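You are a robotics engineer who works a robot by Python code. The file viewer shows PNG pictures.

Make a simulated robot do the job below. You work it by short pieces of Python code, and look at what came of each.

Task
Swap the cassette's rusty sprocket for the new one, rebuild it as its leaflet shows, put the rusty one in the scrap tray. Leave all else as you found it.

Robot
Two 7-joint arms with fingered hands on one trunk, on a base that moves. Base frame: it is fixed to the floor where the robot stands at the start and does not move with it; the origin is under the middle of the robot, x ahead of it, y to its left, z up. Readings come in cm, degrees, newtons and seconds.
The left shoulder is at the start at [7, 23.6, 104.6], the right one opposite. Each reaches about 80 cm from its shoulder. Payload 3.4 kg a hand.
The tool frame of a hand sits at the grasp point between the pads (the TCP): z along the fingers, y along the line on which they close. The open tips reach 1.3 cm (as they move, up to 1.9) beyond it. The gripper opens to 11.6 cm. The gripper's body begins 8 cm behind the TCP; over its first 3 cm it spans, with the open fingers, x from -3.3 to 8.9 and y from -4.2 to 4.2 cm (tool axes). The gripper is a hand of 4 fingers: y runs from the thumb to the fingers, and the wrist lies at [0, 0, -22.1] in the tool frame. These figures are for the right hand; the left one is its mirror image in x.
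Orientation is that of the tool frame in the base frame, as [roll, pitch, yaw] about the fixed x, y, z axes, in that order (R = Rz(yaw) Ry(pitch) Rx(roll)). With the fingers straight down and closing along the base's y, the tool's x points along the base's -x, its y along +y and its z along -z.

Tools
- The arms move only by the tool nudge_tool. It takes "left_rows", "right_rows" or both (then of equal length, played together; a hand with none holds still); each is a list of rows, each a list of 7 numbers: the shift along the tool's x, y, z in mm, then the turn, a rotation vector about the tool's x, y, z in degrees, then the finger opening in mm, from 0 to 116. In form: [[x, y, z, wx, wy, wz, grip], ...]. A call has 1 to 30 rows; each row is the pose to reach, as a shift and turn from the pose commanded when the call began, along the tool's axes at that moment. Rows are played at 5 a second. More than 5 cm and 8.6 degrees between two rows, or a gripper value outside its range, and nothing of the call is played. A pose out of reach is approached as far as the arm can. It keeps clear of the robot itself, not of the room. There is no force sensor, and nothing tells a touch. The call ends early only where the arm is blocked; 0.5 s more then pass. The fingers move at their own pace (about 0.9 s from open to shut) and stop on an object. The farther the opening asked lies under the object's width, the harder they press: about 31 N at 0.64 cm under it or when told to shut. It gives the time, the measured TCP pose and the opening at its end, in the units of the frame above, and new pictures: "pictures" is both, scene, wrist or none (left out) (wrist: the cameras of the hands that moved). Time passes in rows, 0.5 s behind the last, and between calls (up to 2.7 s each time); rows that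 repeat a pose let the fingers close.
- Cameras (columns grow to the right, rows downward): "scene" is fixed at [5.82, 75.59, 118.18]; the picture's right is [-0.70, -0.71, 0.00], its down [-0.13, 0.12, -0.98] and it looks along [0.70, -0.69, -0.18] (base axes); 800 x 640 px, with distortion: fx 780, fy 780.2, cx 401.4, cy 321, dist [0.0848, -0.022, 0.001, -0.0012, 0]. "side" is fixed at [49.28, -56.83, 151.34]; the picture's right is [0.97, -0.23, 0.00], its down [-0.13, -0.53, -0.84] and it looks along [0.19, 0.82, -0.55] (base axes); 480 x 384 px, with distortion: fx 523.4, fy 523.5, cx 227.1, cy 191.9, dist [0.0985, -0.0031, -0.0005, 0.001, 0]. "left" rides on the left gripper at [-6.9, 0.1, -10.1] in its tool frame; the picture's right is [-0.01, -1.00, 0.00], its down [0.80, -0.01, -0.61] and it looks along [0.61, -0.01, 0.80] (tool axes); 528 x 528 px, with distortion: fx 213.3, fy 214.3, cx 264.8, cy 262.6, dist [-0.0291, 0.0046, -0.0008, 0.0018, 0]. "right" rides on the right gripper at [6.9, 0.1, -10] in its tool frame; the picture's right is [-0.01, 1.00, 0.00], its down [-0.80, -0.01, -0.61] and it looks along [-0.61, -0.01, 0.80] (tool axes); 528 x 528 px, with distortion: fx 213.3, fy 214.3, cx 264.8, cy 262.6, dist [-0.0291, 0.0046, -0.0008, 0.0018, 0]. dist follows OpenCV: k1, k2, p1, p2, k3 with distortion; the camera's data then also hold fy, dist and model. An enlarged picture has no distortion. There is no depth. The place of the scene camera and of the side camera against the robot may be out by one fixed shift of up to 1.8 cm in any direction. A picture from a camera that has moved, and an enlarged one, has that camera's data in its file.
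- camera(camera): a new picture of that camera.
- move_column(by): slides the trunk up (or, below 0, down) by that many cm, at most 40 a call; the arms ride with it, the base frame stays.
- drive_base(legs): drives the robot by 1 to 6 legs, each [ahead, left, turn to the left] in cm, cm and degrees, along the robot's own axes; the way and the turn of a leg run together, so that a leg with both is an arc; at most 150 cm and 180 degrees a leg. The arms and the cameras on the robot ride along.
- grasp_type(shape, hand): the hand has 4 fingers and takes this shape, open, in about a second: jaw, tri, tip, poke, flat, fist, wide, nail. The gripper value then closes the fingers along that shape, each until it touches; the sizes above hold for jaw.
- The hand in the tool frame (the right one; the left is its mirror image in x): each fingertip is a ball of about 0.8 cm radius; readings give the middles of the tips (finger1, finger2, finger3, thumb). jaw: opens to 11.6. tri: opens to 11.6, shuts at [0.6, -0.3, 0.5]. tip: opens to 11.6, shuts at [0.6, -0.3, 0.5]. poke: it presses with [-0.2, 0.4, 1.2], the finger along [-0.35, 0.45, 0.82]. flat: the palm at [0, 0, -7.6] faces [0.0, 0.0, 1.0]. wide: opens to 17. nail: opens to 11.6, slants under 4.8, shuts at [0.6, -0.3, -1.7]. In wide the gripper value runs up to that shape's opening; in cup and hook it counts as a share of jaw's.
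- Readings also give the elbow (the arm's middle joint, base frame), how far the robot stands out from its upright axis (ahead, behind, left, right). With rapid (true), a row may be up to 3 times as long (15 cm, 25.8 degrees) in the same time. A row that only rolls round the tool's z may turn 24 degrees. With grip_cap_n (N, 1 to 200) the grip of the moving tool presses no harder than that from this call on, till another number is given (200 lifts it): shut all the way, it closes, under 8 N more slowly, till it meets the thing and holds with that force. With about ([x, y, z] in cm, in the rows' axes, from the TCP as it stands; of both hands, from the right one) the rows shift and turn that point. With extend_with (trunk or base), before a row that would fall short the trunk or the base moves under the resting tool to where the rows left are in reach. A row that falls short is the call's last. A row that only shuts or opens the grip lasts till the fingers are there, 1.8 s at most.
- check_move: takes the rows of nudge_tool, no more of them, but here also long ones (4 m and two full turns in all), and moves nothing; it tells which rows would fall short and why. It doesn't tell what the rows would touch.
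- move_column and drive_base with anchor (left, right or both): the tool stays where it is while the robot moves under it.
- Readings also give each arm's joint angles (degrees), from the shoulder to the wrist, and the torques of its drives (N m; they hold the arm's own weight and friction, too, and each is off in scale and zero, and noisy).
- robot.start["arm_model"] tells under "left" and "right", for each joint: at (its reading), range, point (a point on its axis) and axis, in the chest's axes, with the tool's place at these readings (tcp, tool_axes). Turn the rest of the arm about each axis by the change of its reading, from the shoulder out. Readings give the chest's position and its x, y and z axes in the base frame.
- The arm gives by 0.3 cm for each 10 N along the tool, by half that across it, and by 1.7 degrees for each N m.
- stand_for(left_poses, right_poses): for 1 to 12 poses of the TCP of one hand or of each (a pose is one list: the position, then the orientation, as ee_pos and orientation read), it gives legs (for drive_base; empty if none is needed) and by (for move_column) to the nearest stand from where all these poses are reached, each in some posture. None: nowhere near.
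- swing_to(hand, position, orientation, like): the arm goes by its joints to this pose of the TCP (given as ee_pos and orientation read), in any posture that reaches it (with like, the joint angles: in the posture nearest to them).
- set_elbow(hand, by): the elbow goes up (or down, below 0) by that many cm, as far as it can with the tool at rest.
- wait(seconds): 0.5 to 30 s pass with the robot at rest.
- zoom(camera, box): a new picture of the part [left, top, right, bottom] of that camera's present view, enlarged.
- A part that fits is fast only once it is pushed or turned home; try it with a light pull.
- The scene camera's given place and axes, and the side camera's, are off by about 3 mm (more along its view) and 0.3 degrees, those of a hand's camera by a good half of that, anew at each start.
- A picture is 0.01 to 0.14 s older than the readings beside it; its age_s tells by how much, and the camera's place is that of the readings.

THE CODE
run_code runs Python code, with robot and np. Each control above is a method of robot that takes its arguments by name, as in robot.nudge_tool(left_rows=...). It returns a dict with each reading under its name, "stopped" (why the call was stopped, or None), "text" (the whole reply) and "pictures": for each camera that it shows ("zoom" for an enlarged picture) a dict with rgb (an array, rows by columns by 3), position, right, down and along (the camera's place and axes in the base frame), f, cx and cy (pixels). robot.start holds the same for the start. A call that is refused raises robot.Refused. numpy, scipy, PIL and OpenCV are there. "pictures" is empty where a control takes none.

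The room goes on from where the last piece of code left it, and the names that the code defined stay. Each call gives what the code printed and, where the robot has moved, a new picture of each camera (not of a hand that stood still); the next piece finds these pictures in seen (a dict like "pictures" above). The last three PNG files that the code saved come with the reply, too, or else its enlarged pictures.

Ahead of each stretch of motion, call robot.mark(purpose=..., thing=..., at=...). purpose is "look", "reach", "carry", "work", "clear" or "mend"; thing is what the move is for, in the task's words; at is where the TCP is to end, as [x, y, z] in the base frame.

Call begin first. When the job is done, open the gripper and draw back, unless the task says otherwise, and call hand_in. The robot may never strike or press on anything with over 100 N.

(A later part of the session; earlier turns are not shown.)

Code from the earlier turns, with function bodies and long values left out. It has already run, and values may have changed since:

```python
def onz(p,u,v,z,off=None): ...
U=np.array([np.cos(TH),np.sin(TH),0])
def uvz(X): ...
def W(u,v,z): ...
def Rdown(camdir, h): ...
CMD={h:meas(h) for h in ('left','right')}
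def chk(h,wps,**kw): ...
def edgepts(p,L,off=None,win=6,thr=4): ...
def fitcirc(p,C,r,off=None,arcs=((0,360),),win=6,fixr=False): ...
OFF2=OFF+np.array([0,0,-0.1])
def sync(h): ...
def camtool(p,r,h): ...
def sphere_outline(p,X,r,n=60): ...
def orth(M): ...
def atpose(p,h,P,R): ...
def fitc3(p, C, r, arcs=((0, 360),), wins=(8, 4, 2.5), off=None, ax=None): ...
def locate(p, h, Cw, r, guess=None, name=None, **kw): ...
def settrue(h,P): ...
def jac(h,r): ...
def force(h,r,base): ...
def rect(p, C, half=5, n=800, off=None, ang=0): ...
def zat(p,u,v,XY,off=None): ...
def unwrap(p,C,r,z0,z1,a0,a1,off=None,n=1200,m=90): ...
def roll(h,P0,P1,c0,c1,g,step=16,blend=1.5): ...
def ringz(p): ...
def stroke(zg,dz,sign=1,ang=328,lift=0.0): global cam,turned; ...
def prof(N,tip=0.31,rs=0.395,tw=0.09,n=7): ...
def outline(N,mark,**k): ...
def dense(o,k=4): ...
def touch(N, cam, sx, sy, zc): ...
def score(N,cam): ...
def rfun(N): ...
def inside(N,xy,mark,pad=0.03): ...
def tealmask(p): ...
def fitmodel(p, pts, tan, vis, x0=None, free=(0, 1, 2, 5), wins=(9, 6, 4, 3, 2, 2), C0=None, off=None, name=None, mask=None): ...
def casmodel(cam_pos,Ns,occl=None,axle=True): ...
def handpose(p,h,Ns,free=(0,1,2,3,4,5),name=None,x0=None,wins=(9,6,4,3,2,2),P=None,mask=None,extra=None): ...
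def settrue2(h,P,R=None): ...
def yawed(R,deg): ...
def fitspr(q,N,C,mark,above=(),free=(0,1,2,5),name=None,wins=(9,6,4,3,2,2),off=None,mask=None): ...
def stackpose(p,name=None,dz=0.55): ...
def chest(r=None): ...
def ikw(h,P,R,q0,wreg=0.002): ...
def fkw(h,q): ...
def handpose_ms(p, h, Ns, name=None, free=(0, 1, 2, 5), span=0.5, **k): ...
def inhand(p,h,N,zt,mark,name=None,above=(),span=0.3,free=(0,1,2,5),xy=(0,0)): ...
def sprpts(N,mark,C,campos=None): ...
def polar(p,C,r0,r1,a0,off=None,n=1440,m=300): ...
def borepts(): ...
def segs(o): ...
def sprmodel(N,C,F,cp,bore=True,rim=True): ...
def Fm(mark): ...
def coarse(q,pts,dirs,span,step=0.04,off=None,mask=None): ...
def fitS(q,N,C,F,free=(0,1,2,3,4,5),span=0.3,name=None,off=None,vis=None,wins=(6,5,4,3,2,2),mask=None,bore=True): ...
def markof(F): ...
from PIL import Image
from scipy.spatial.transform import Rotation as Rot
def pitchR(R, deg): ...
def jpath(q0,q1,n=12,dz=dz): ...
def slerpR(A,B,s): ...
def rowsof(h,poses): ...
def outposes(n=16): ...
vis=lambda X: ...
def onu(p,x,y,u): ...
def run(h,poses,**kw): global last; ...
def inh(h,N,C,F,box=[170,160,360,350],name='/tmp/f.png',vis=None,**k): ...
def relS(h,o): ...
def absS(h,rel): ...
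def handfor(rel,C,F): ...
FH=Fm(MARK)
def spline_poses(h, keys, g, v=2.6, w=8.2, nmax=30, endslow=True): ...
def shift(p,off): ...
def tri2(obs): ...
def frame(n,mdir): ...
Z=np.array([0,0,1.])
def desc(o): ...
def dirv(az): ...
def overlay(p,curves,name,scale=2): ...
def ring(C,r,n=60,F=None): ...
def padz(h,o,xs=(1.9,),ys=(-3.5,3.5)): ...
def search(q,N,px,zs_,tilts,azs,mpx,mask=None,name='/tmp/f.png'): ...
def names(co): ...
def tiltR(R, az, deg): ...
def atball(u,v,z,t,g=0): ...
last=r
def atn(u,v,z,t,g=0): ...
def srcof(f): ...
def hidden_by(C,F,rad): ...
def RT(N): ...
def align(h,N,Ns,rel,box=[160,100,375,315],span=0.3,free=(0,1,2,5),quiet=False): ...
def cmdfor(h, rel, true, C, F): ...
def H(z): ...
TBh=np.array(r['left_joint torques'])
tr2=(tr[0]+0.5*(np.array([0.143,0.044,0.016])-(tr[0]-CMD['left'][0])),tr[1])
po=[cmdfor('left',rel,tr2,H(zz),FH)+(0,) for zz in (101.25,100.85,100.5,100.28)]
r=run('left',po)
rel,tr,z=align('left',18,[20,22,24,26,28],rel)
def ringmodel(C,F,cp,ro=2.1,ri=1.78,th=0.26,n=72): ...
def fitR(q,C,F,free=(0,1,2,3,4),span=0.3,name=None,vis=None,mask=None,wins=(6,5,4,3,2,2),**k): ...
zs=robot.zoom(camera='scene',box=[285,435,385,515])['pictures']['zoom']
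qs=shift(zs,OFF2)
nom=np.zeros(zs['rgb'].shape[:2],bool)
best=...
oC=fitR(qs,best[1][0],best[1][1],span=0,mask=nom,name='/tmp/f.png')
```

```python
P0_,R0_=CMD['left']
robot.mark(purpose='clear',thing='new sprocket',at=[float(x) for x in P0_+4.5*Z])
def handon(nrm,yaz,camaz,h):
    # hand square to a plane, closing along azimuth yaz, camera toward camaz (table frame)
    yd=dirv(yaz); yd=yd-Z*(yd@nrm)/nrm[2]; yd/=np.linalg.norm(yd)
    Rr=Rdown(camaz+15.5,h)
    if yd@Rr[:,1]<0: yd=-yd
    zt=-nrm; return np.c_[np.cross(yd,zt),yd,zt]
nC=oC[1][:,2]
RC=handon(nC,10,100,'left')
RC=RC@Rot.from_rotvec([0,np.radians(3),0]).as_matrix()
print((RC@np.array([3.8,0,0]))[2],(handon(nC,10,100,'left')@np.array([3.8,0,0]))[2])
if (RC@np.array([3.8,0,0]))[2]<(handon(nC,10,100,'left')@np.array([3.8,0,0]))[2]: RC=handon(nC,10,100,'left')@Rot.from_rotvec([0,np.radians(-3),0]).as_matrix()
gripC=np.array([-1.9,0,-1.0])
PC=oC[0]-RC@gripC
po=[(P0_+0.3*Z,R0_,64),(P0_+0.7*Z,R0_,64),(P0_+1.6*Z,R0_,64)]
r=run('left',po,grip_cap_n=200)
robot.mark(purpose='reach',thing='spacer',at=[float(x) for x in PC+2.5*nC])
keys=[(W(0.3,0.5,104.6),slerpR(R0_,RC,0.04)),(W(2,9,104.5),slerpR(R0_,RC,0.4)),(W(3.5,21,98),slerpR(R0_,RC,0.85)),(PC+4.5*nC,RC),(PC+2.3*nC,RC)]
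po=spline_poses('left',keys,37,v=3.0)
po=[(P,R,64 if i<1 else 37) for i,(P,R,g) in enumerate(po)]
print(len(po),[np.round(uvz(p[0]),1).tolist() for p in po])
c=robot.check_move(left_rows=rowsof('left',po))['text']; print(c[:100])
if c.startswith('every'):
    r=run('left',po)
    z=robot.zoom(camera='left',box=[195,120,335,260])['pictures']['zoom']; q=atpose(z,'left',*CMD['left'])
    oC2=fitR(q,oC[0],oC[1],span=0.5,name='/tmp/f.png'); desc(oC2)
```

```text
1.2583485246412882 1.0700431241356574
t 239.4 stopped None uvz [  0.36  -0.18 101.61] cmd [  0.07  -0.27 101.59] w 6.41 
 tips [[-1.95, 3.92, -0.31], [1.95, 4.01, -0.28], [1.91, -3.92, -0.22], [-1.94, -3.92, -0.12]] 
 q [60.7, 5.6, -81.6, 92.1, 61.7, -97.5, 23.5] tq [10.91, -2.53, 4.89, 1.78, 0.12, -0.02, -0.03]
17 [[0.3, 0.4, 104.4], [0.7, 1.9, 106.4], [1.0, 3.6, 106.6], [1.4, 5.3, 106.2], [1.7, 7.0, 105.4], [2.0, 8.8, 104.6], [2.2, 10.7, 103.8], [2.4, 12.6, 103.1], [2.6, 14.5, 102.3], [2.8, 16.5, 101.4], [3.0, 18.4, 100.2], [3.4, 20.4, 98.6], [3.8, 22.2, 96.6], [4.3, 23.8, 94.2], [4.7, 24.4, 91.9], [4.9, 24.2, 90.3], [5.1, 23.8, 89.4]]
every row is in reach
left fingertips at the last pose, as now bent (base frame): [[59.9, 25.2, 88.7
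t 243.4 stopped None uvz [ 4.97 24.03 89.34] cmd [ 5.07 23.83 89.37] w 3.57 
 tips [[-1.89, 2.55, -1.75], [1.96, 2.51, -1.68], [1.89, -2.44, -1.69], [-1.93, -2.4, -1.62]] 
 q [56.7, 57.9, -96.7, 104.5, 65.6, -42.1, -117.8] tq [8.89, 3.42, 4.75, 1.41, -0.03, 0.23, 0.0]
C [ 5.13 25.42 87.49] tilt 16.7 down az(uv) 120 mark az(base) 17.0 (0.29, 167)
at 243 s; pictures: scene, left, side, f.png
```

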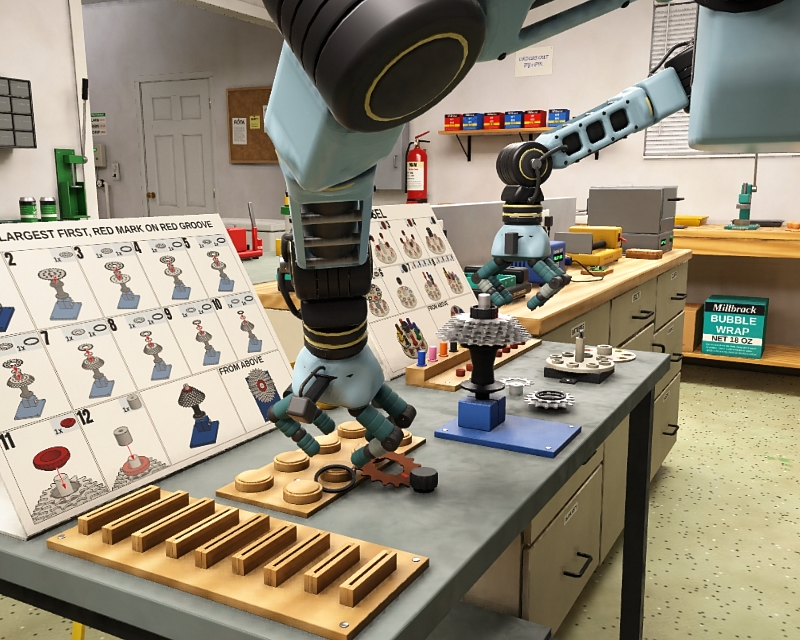

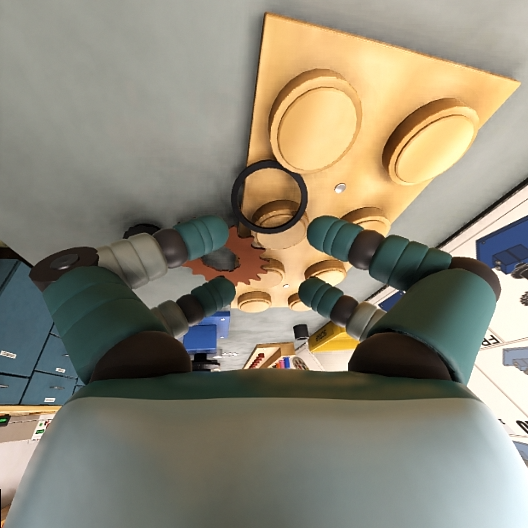

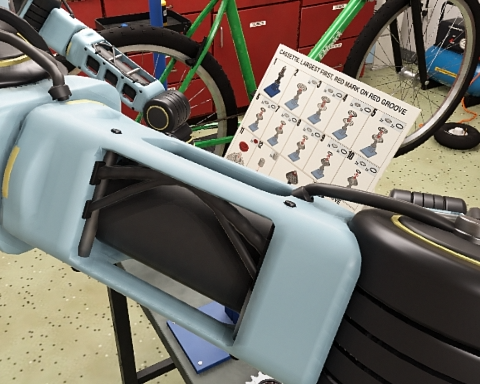

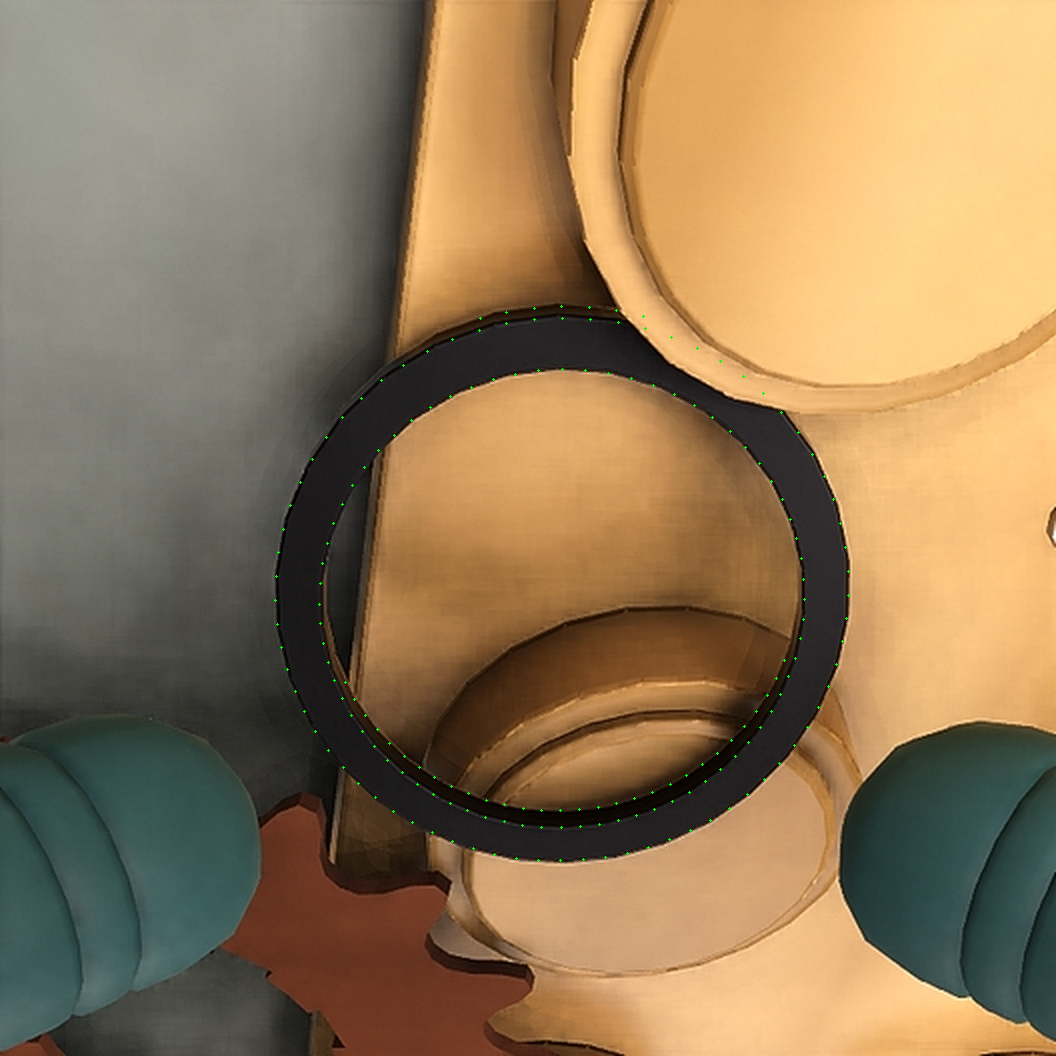

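```python
nC=(oC2[1][:,2]+oC[1][:,2]); nC/=np.linalg.norm(nC)
PC=oC2[0]-RC@np.array([-1.9,0,-0.98])
TBc=np.array(last['left_joint torques'])
robot.mark(purpose='reach',thing='spacer',at=[float(x) for x in PC])
r=run('left',[(PC+d*nC,RC,37) for d in (1.5,0.8,0.35,0.1,0.0)])
print(force('left',r,TBc))
def inhR(h,C,F,box=[195,140,335,280],span=0.3,**k):
    z=robot.zoom(camera=h,box=box)['pictures']['zoom']; q=atpose(z,h,*CMD[h])
    o=fitR(q,C,F,span=span,name='/tmp/f.png',**k); Pc,Rc=CMD[h]
    print('ring in tool',np.round(Rc.T@(o[0]-Pc),3),'normal',np.round(Rc.T@o[1][:,2],3),o[2:]); desc(o)
    return o,z
oC3,z=inhR('left',oC2[0],oC2[1],ri=1.76)
zs=robot.zoom(camera='scene',box=[285,425,395,513])['pictures']['zoom']; Image.fromarray(zs['rgb']).save('/tmp/zs.png')
```

```text
t 245.4 stopped None uvz [ 5.44 23.36 87.21] cmd [ 5.53 23.34 87.2 ] w 3.57 
 tips [[-1.89, 2.55, -1.75], [1.96, 2.51, -1.68], [1.89, -2.44, -1.69], [-1.93, -2.4, -1.62]] 
 q [55.0, 54.3, -97.0, 99.7, 65.1, -40.2, -118.4] tq [8.34, 2.57, 4.48, 1.68, -0.03, 0.25, 0.02]
[ 0.57 -1.21 -1.89  0.07  0.01  0.02]
ring in tool [-1.97   0.031 -0.92 ] normal [ 0.05   0.003 -0.999] (0.26, 170)
C [ 5.1  25.46 87.41] tilt 17.6 down az(uv) 119 mark az(base) 17.1 (0.26, 170)
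at 245 s; pictures: scene, left, side, f.png, zs.png
```

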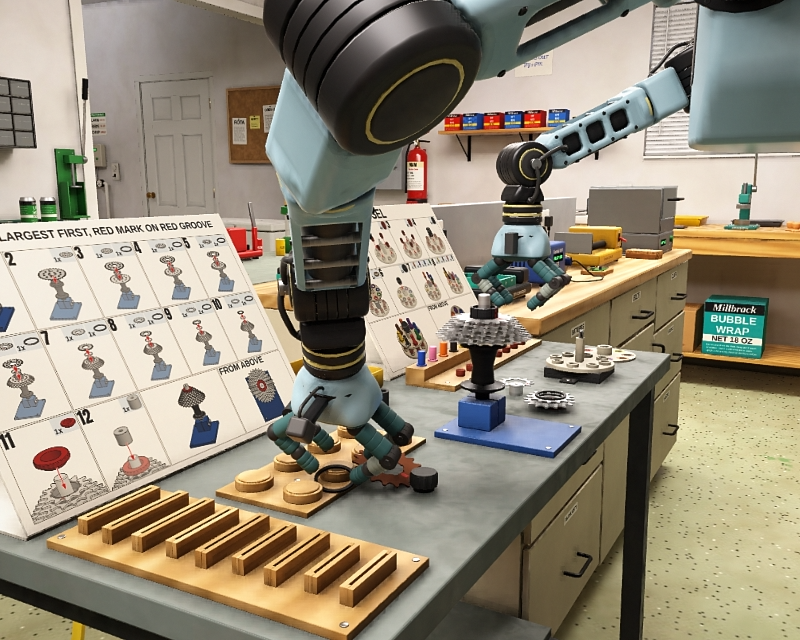

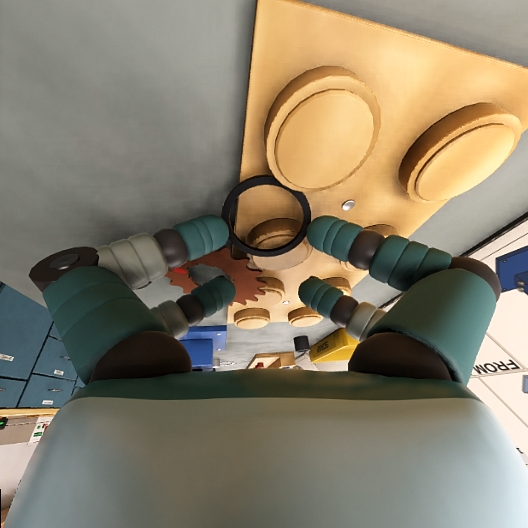

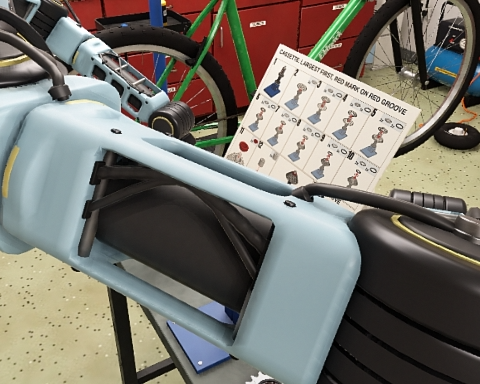

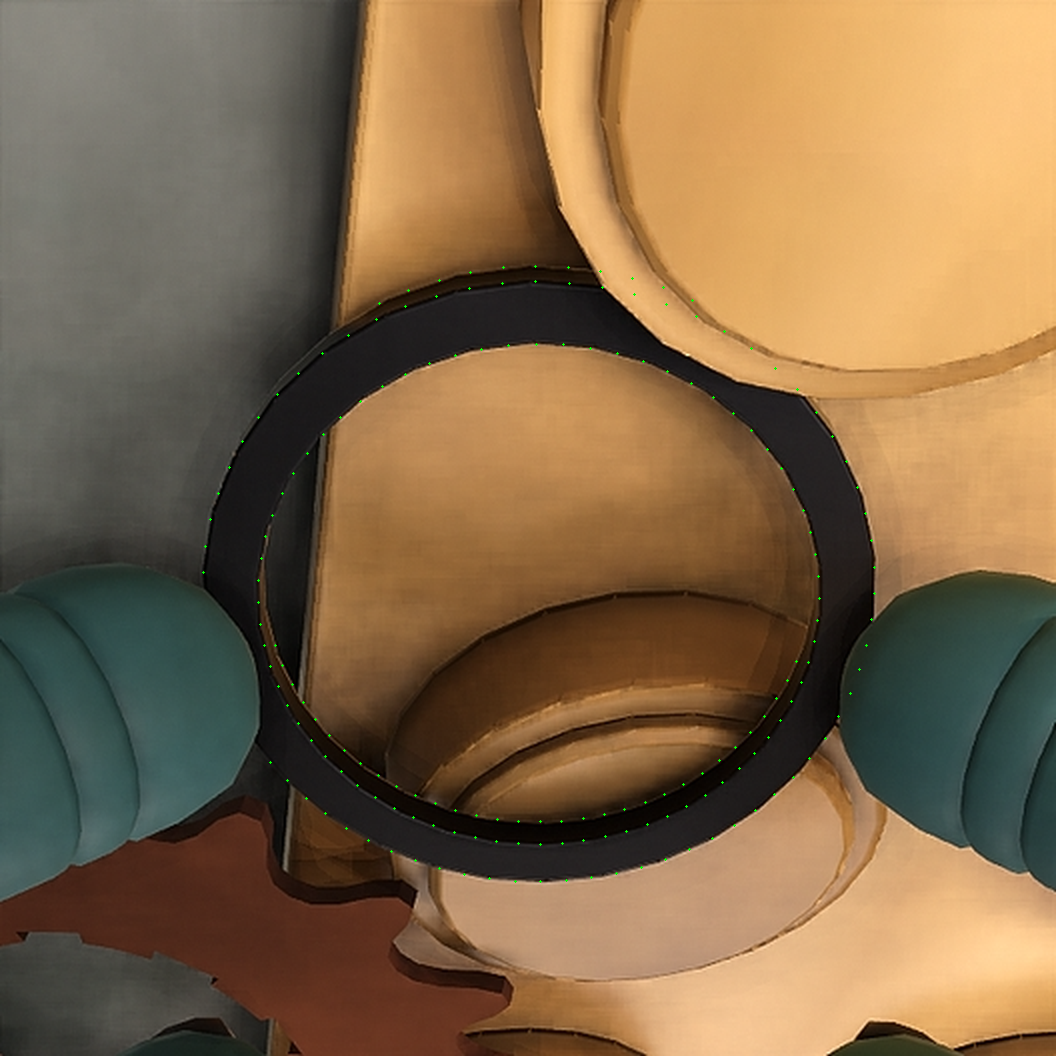

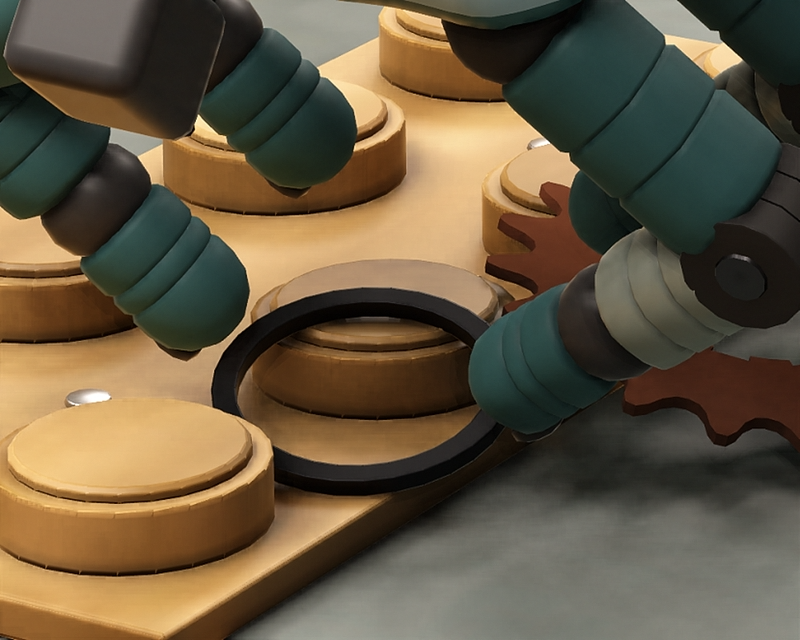

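```python
PC2=PC+RC@np.array([-0.05,0.03,0.12])
r=run('left',[(PC2,RC,37),(PC2,RC,37),(PC2,RC,0),(PC2,RC,0),(PC2,RC,0),(PC2,RC,0)],grip_cap_n=5)
oC4,z=inhR('left',oC3[0],oC3[1],ri=1.76)
zs=robot.zoom(camera='scene',box=[285,425,395,513])['pictures']['zoom']; Image.fromarray(zs['rgb']).save('/tmp/zs.png')
```

```text
t 248.0 stopped None uvz [ 5.42 23.31 87.26] cmd [ 5.51 23.35 87.07] w 1.87 
 tips [[-1.94, 2.35, -1.7], [1.91, 0.62, -1.79], [1.9, -0.69, -1.78], [-1.96, -2.2, -1.76]] 
 q [54.9, 54.2, -97.0, 99.4, 65.2, -40.1, -118.6] tq [8.26, 4.7, 3.44, 0.27, -0.12, -0.2, -0.02]
ring in tool [-2.003 -0.004 -1.051] normal [ 0.054  0.006 -0.999] (0.26, 149)
C [ 5.09 25.55 87.39] tilt 17.4 down az(uv) 120 mark az(base) 17.1 (0.26, 149)
at 248 s; pictures: scene, left, side, f.png, zs.png
```

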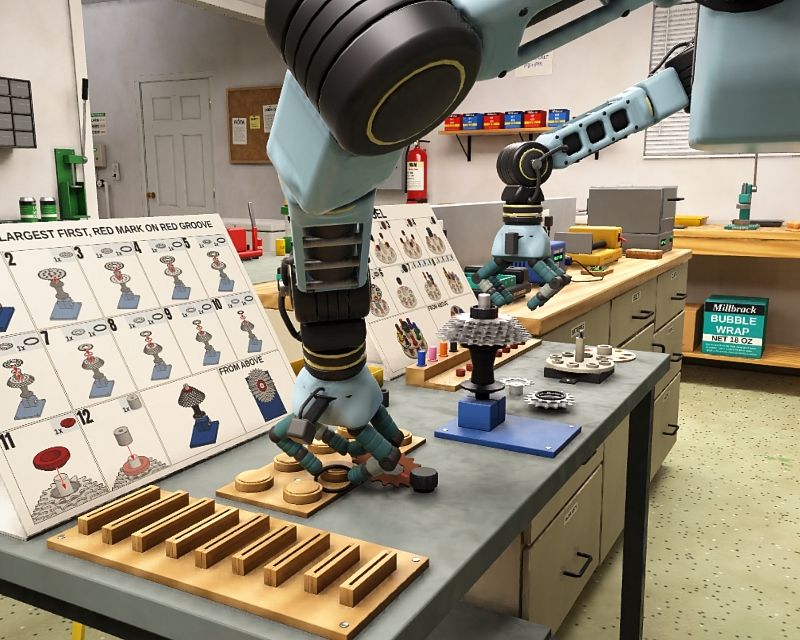

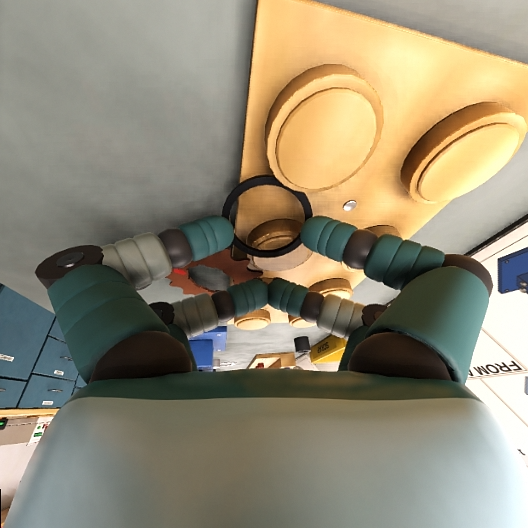

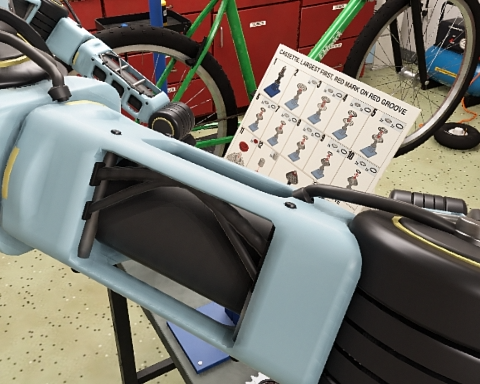

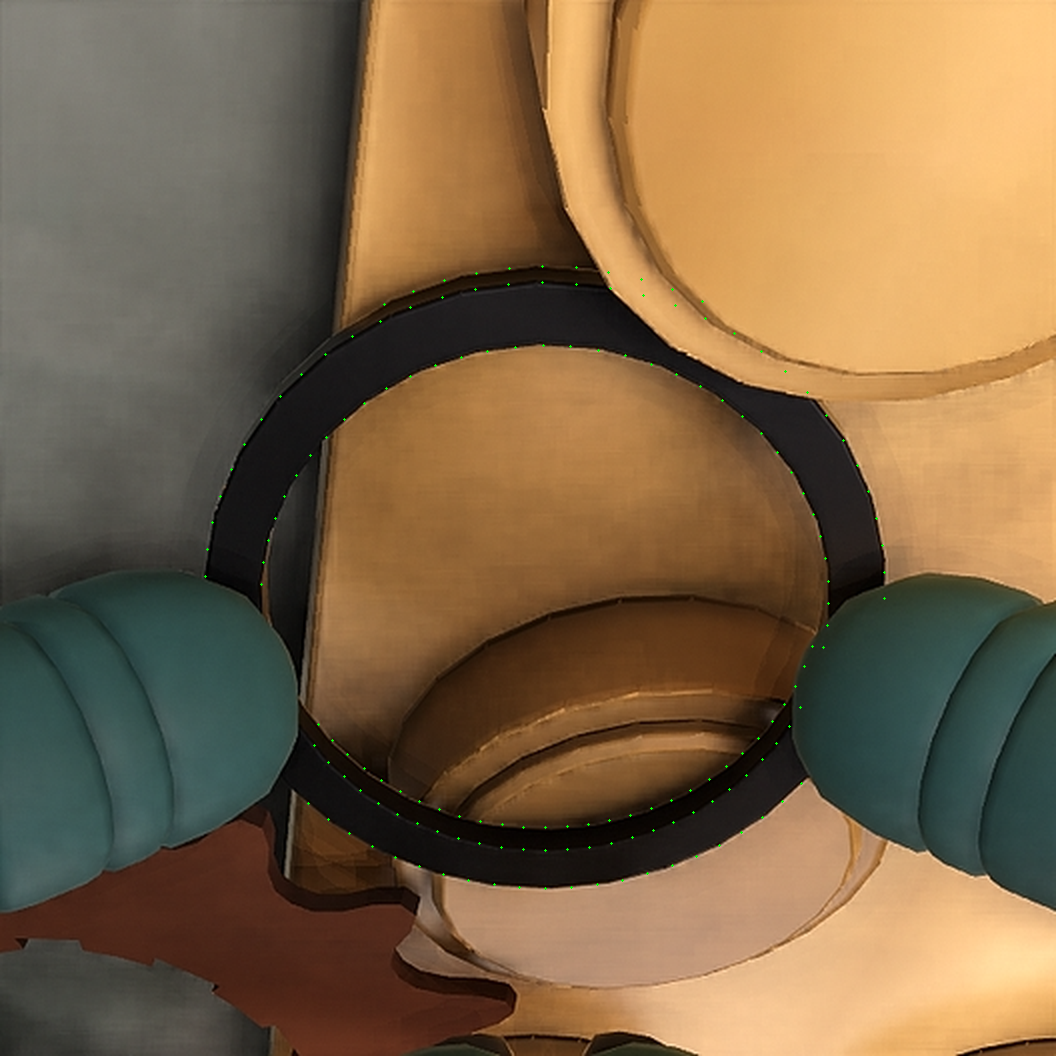

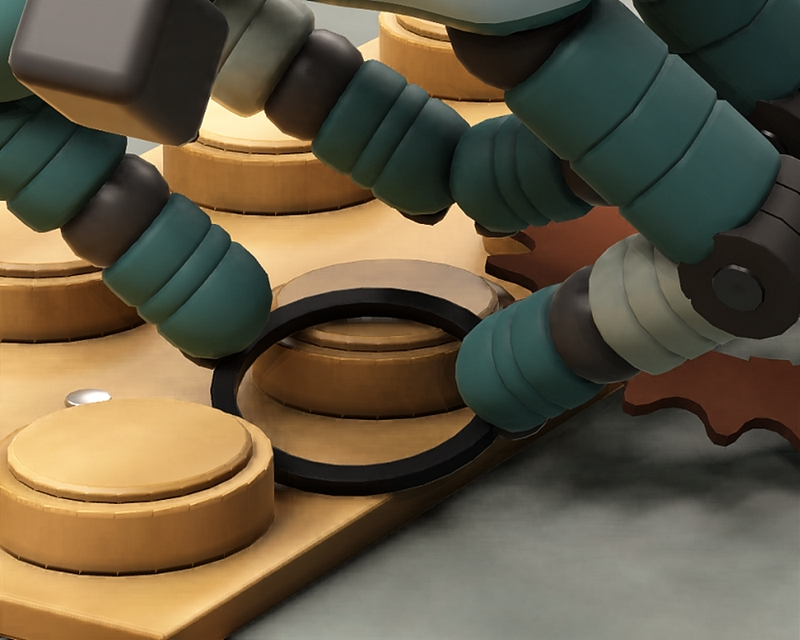

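```python
rel=relS('left',oC4)
RF_=Rdown(115.5,'left')
RF2=RF_@Rot.from_rotvec([0,np.radians(2.0)*np.sign((RF_@Rot.from_rotvec([0,0.1,0]).as_matrix()@np.array([1,0,0]))[2]),0]).as_matrix()
def ringat(C,R): return (C-R@rel[0],R)
spot=W(-1.5,28.3,0)
k0=[(PC2+0.25*nC,RC,0),(PC2+0.7*nC,RC,0),(PC2+1.3*nC,RC,0)]
sv=CMD['left']; CMD['left']=(k0[-1][0],RC)
po=k0+spline_poses('left',[ringat(W(2.6,26.6,89.0),slerpR(RC,RF2,0.3)),ringat(W(-0.5,27.9,88.2),slerpR(RC,RF2,0.8)),ringat(spot+87.0*Z,RF2),ringat(spot+86.5*Z,RF2)],0,v=1.6); CMD['left']=sv
print(len(po))
robot.mark(purpose='mend',thing='spacer',at=[float(x) for x in po[-1][0]])
r=run('left',po)
TBc=np.array(r['left_joint torques'])
oC5,z=inhR('left',*absS('left',rel),ri=1.76)
zs=robot.zoom(camera='scene',box=[320,450,440,546])['pictures']['zoom']; Image.fromarray(zs['rgb']).save('/tmp/zs.png')
```

```text
9
t 250.3 stopped None uvz [-1.27 26.16 85.48] cmd [-1.15 26.29 85.52] w 1.54 
 tips [[-1.89, 1.84, -1.89], [1.91, 0.62, -1.79], [1.91, -0.6, -1.77], [-1.89, -1.99, -1.98]] 
 q [54.7, 52.6, -100.7, 105.5, 55.9, -58.7, -105.4] tq [7.74, 3.32, 3.93, 2.07, -0.05, 0.05, 0.02]
ring in tool [-1.847 -0.404 -0.868] normal [ 0.043  0.008 -0.999] (0.26, 127)
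C [-1.08 28.21 86.32] tilt 0.6 down az(uv) 236 mark az(base) 16.7 (0.26, 127)
at 251 s; pictures: scene, left, side, f.png, zs.png
```

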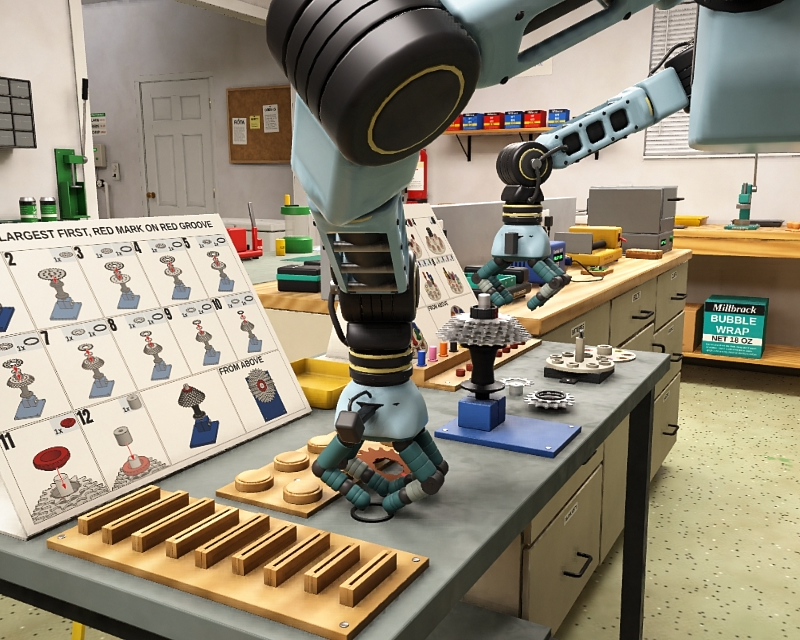

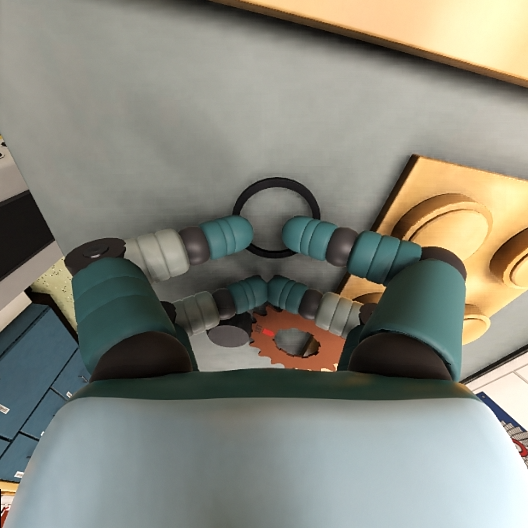

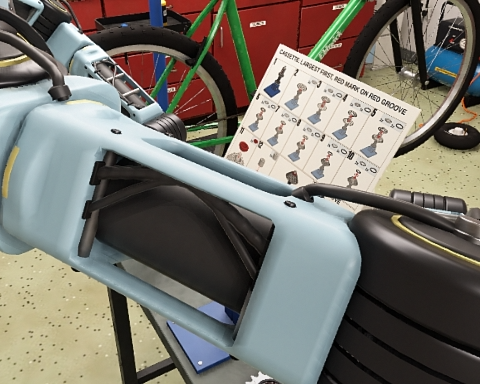

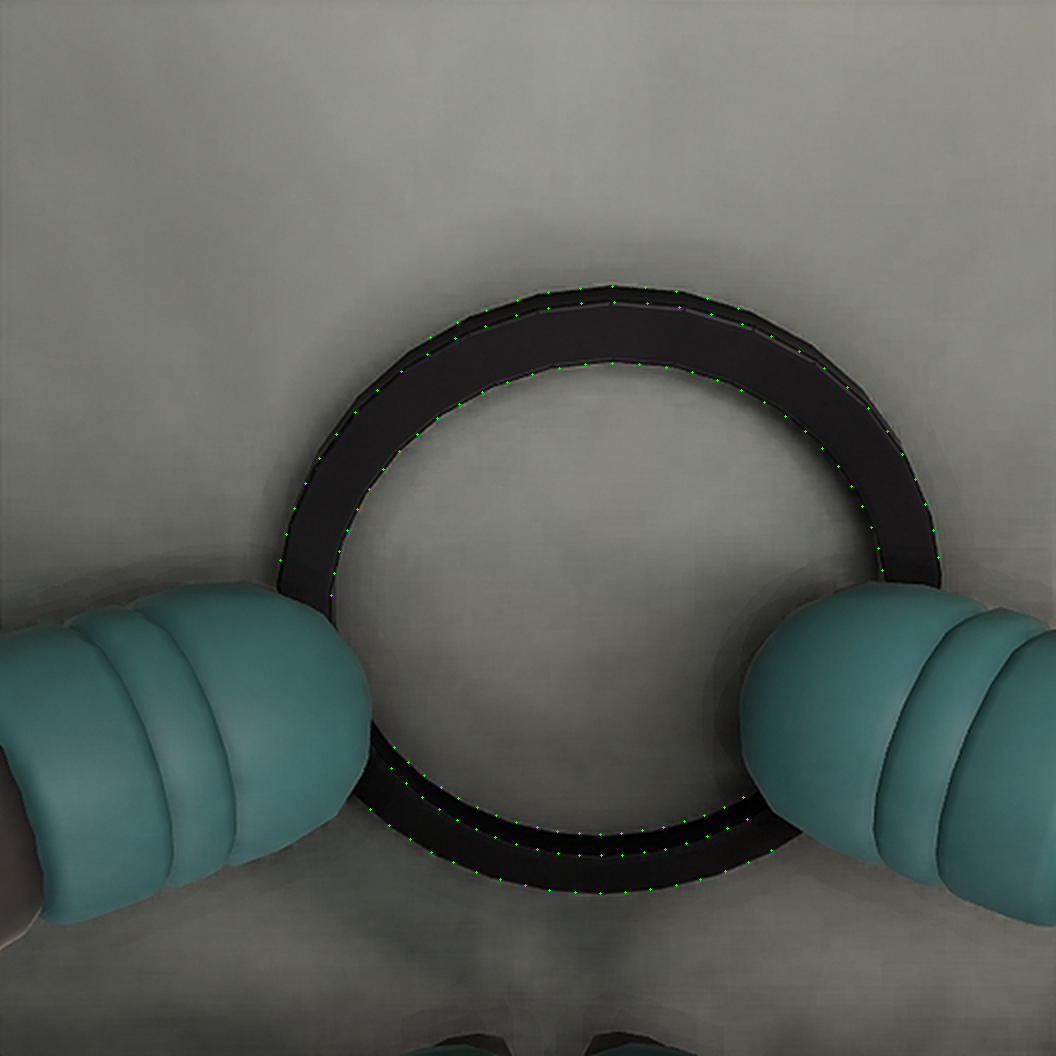

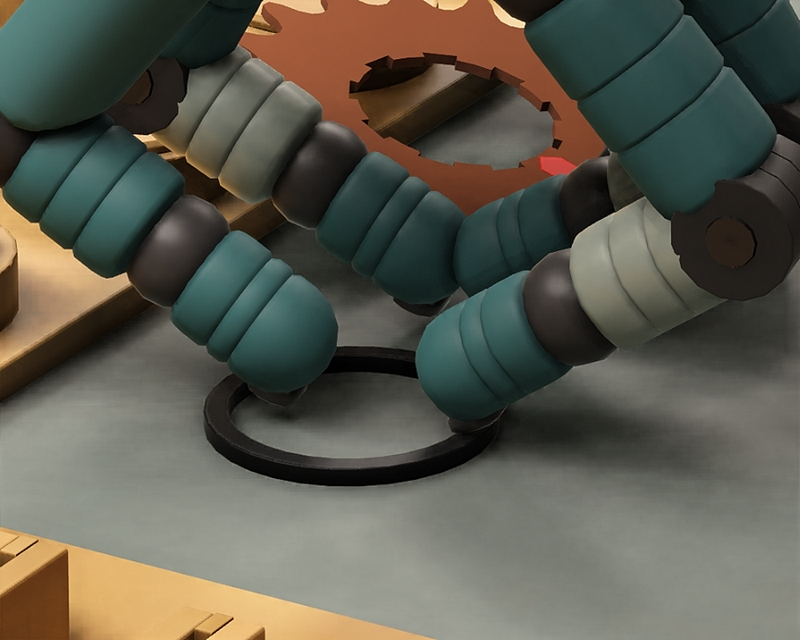

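```python
P0_,R0_=CMD['left']
Cs=oC5[0]*np.array([1,1,0]); zt=oC5[0][2]-0.26
print(zt)
zTCP=zt+0.97-1.72
robot.mark(purpose='reach',thing='spacer',at=[float(x) for x in Cs+zTCP*Z])
po=[(P0_+0.6*Z,R0_,31),((P0_*[1,1,0]+Cs)/2+86.4*Z,RF_,31),(Cs+86.3*Z,RF_,31),(Cs+86.0*Z,RF_,31),(Cs+(zTCP+0.25)*Z,RF_,31),(Cs+(zTCP-0.05)*Z,RF_,31)]
r=run('left',po)
print(force('left',r,TBc))
oC6,z=inhR('left',oC5[0],oC5[1],ri=1.76,box=[195,180,335,320])
zs=robot.zoom(camera='scene',box=[320,450,440,546])['pictures']['zoom']; Image.fromarray(zs['rgb']).save('/tmp/zs.png')
```

```text
86.06292481687078
t 252.4 stopped None uvz [-1.17 27.98 85.26] cmd [-1.08 28.21 85.26] w 3.08 
 tips [[-1.92, 2.34, -1.67], [1.84, 2.31, -1.68], [1.88, -2.44, -1.68], [-1.89, -2.33, -1.74]] 
 q [56.0, 53.7, -102.5, 104.7, 56.2, -59.0, -106.3] tq [7.78, 3.37, 3.82, 1.85, -0.07, 0.08, 0.01]
[ 0.24  0.12 -0.62 -0.02  0.01 -0.01]
ring in tool [ 0.002 -0.014 -0.999] normal [ 0.004  0.005 -1.   ] (0.25, 183)
C [-1.06 28.21 86.26] tilt 0.4 down az(uv) 233 mark az(base) 16.7 (0.25, 183)
at 252 s; pictures: scene, left, side, f.png, zs.png
```

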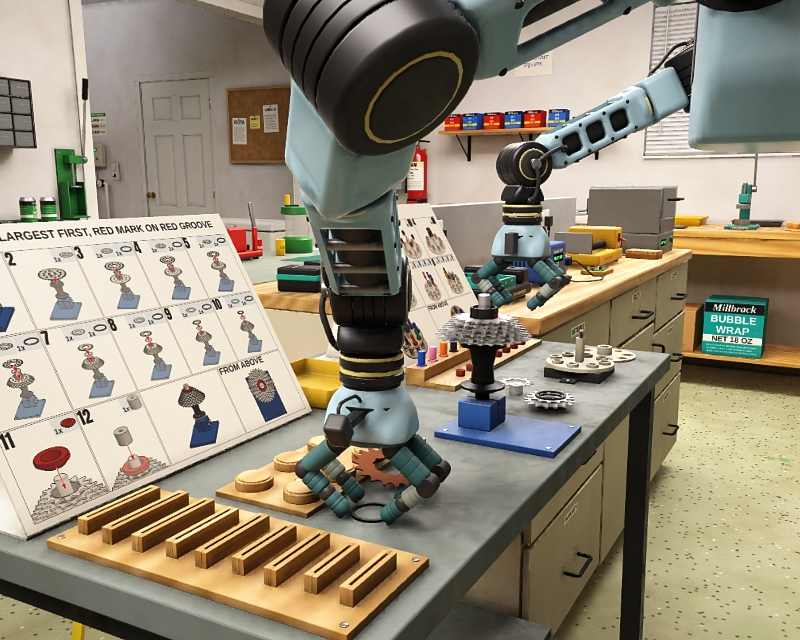

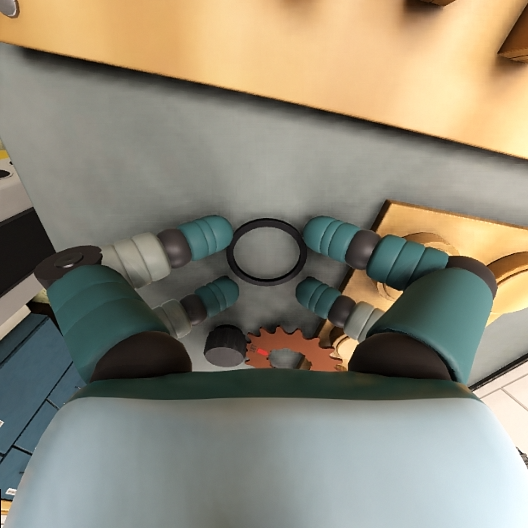

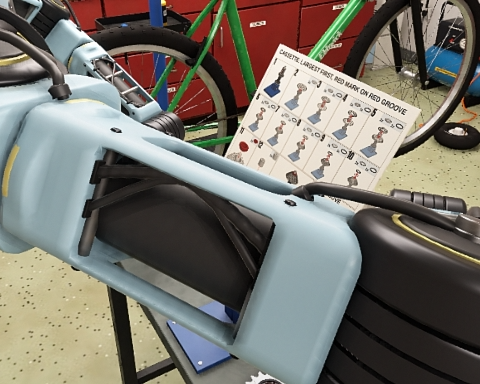

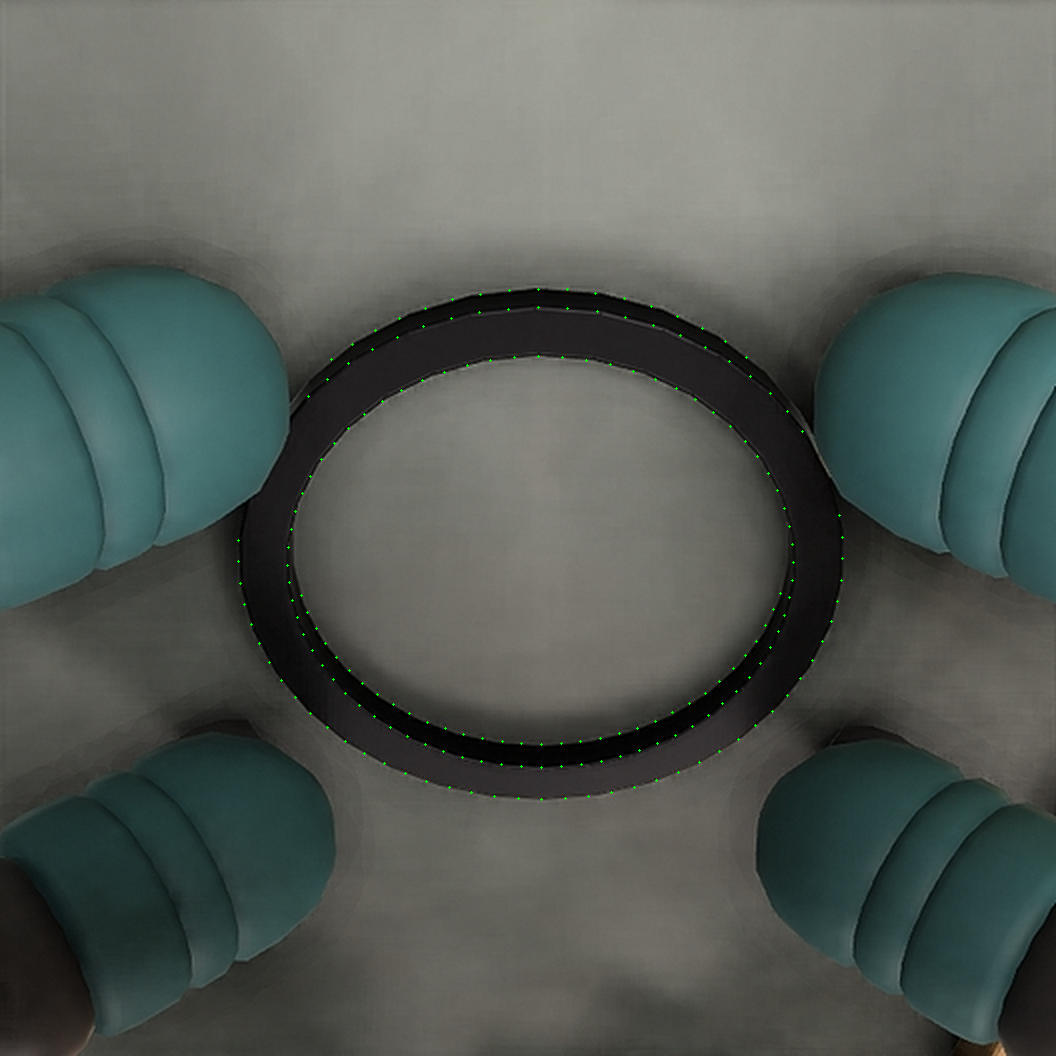

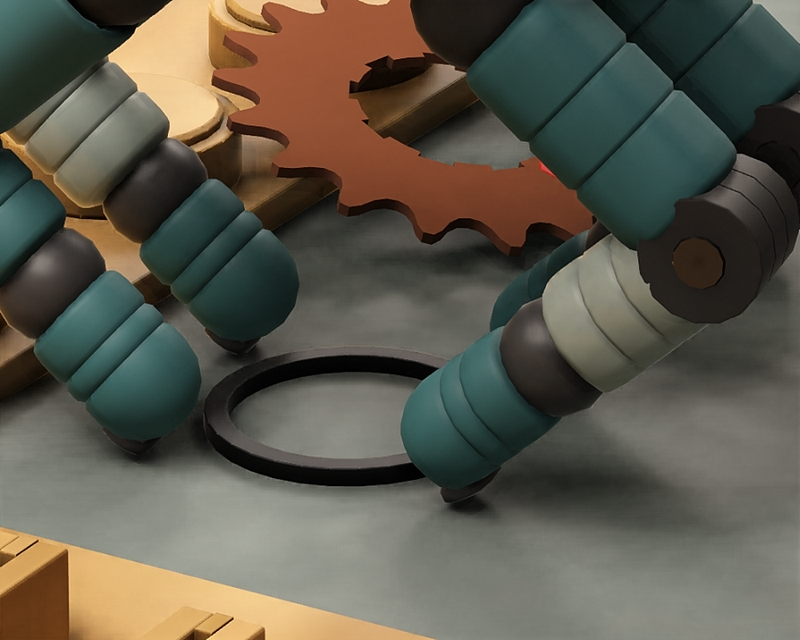

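```python
zc=CMD['left'][0][2]
r=run('left',[(Cs+(zc-0.13)*Z,RF_,31),(Cs+(zc-0.13)*Z,RF_,13),(Cs+(zc-0.13)*Z,RF_,13),(Cs+(zc-0.13)*Z,RF_,13),(Cs+(zc-0.13)*Z,RF_,13)],grip_cap_n=6)
print(force('left',r,TBc))
oC7,z=inhR('left',oC6[0],oC6[1],ri=1.76,box=[195,180,335,320])
rel=relS('left',oC7)
robot.mark(purpose='carry',thing='spacer',at=[float(x) for x in Cs+(zc+1.2)*Z])
r=run('left',[(Cs+(zc+d)*Z,RF_,13) for d in (0.1,0.5,1.2)])
oC8,z=inhR('left',*absS('left',rel),ri=1.76,box=[195,180,335,320])
zs=robot.zoom(camera='scene',box=[330,465,420,537])['pictures']['zoom']; Image.fromarray(zs['rgb']).save('/tmp/zs.png')
```

```text
t 254.1 stopped None uvz [-1.12 28.19 85.18] cmd [-1.08 28.21 85.13] w 2.05 
 tips [[-1.87, 1.76, -1.75], [1.89, 1.83, -1.73], [1.84, -1.93, -1.7], [-1.87, -1.75, -1.84]] 
 q [55.9, 53.7, -102.6, 104.6, 56.0, -58.8, -106.3] tq [8.14, 2.81, 3.94, 1.71, 0.01, 0.03, -0.01]
[ 0.22 -0.1   0.25  0.    0.07 -0.02]
ring in tool [ 0.006 -0.053 -1.149] normal [ 0.009  0.008 -1.   ] (0.25, 141)
C [-1.02 28.21 86.28] tilt 0.7 down az(uv) 238 mark az(base) 16.7 (0.25, 141)
t 255.2 stopped None uvz [-1.19 28.17 86.67] cmd [-1.08 28.21 86.46] w 2.05 
 tips [[-1.87, 1.76, -1.75], [1.89, 1.83, -1.73], [1.84, -1.93, -1.7], [-1.87, -1.75, -1.84]] 
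 q [57.0, 55.2, -102.0, 107.1, 56.8, -60.4, -106.4] tq [8.48, 3.28, 4.11, 1.42, 0.08, -0.02, -0.04]
ring in tool [ 0.017 -0.052 -1.139] normal [ 0.008  0.006 -1.   ] (0.28, 137)
C [-1.02 28.2  87.6 ] tilt 0.6 down az(uv) 241 mark az(base) 16.7 (0.28, 137)
at 255 s; pictures: scene, left, side, f.png, zs.png
```

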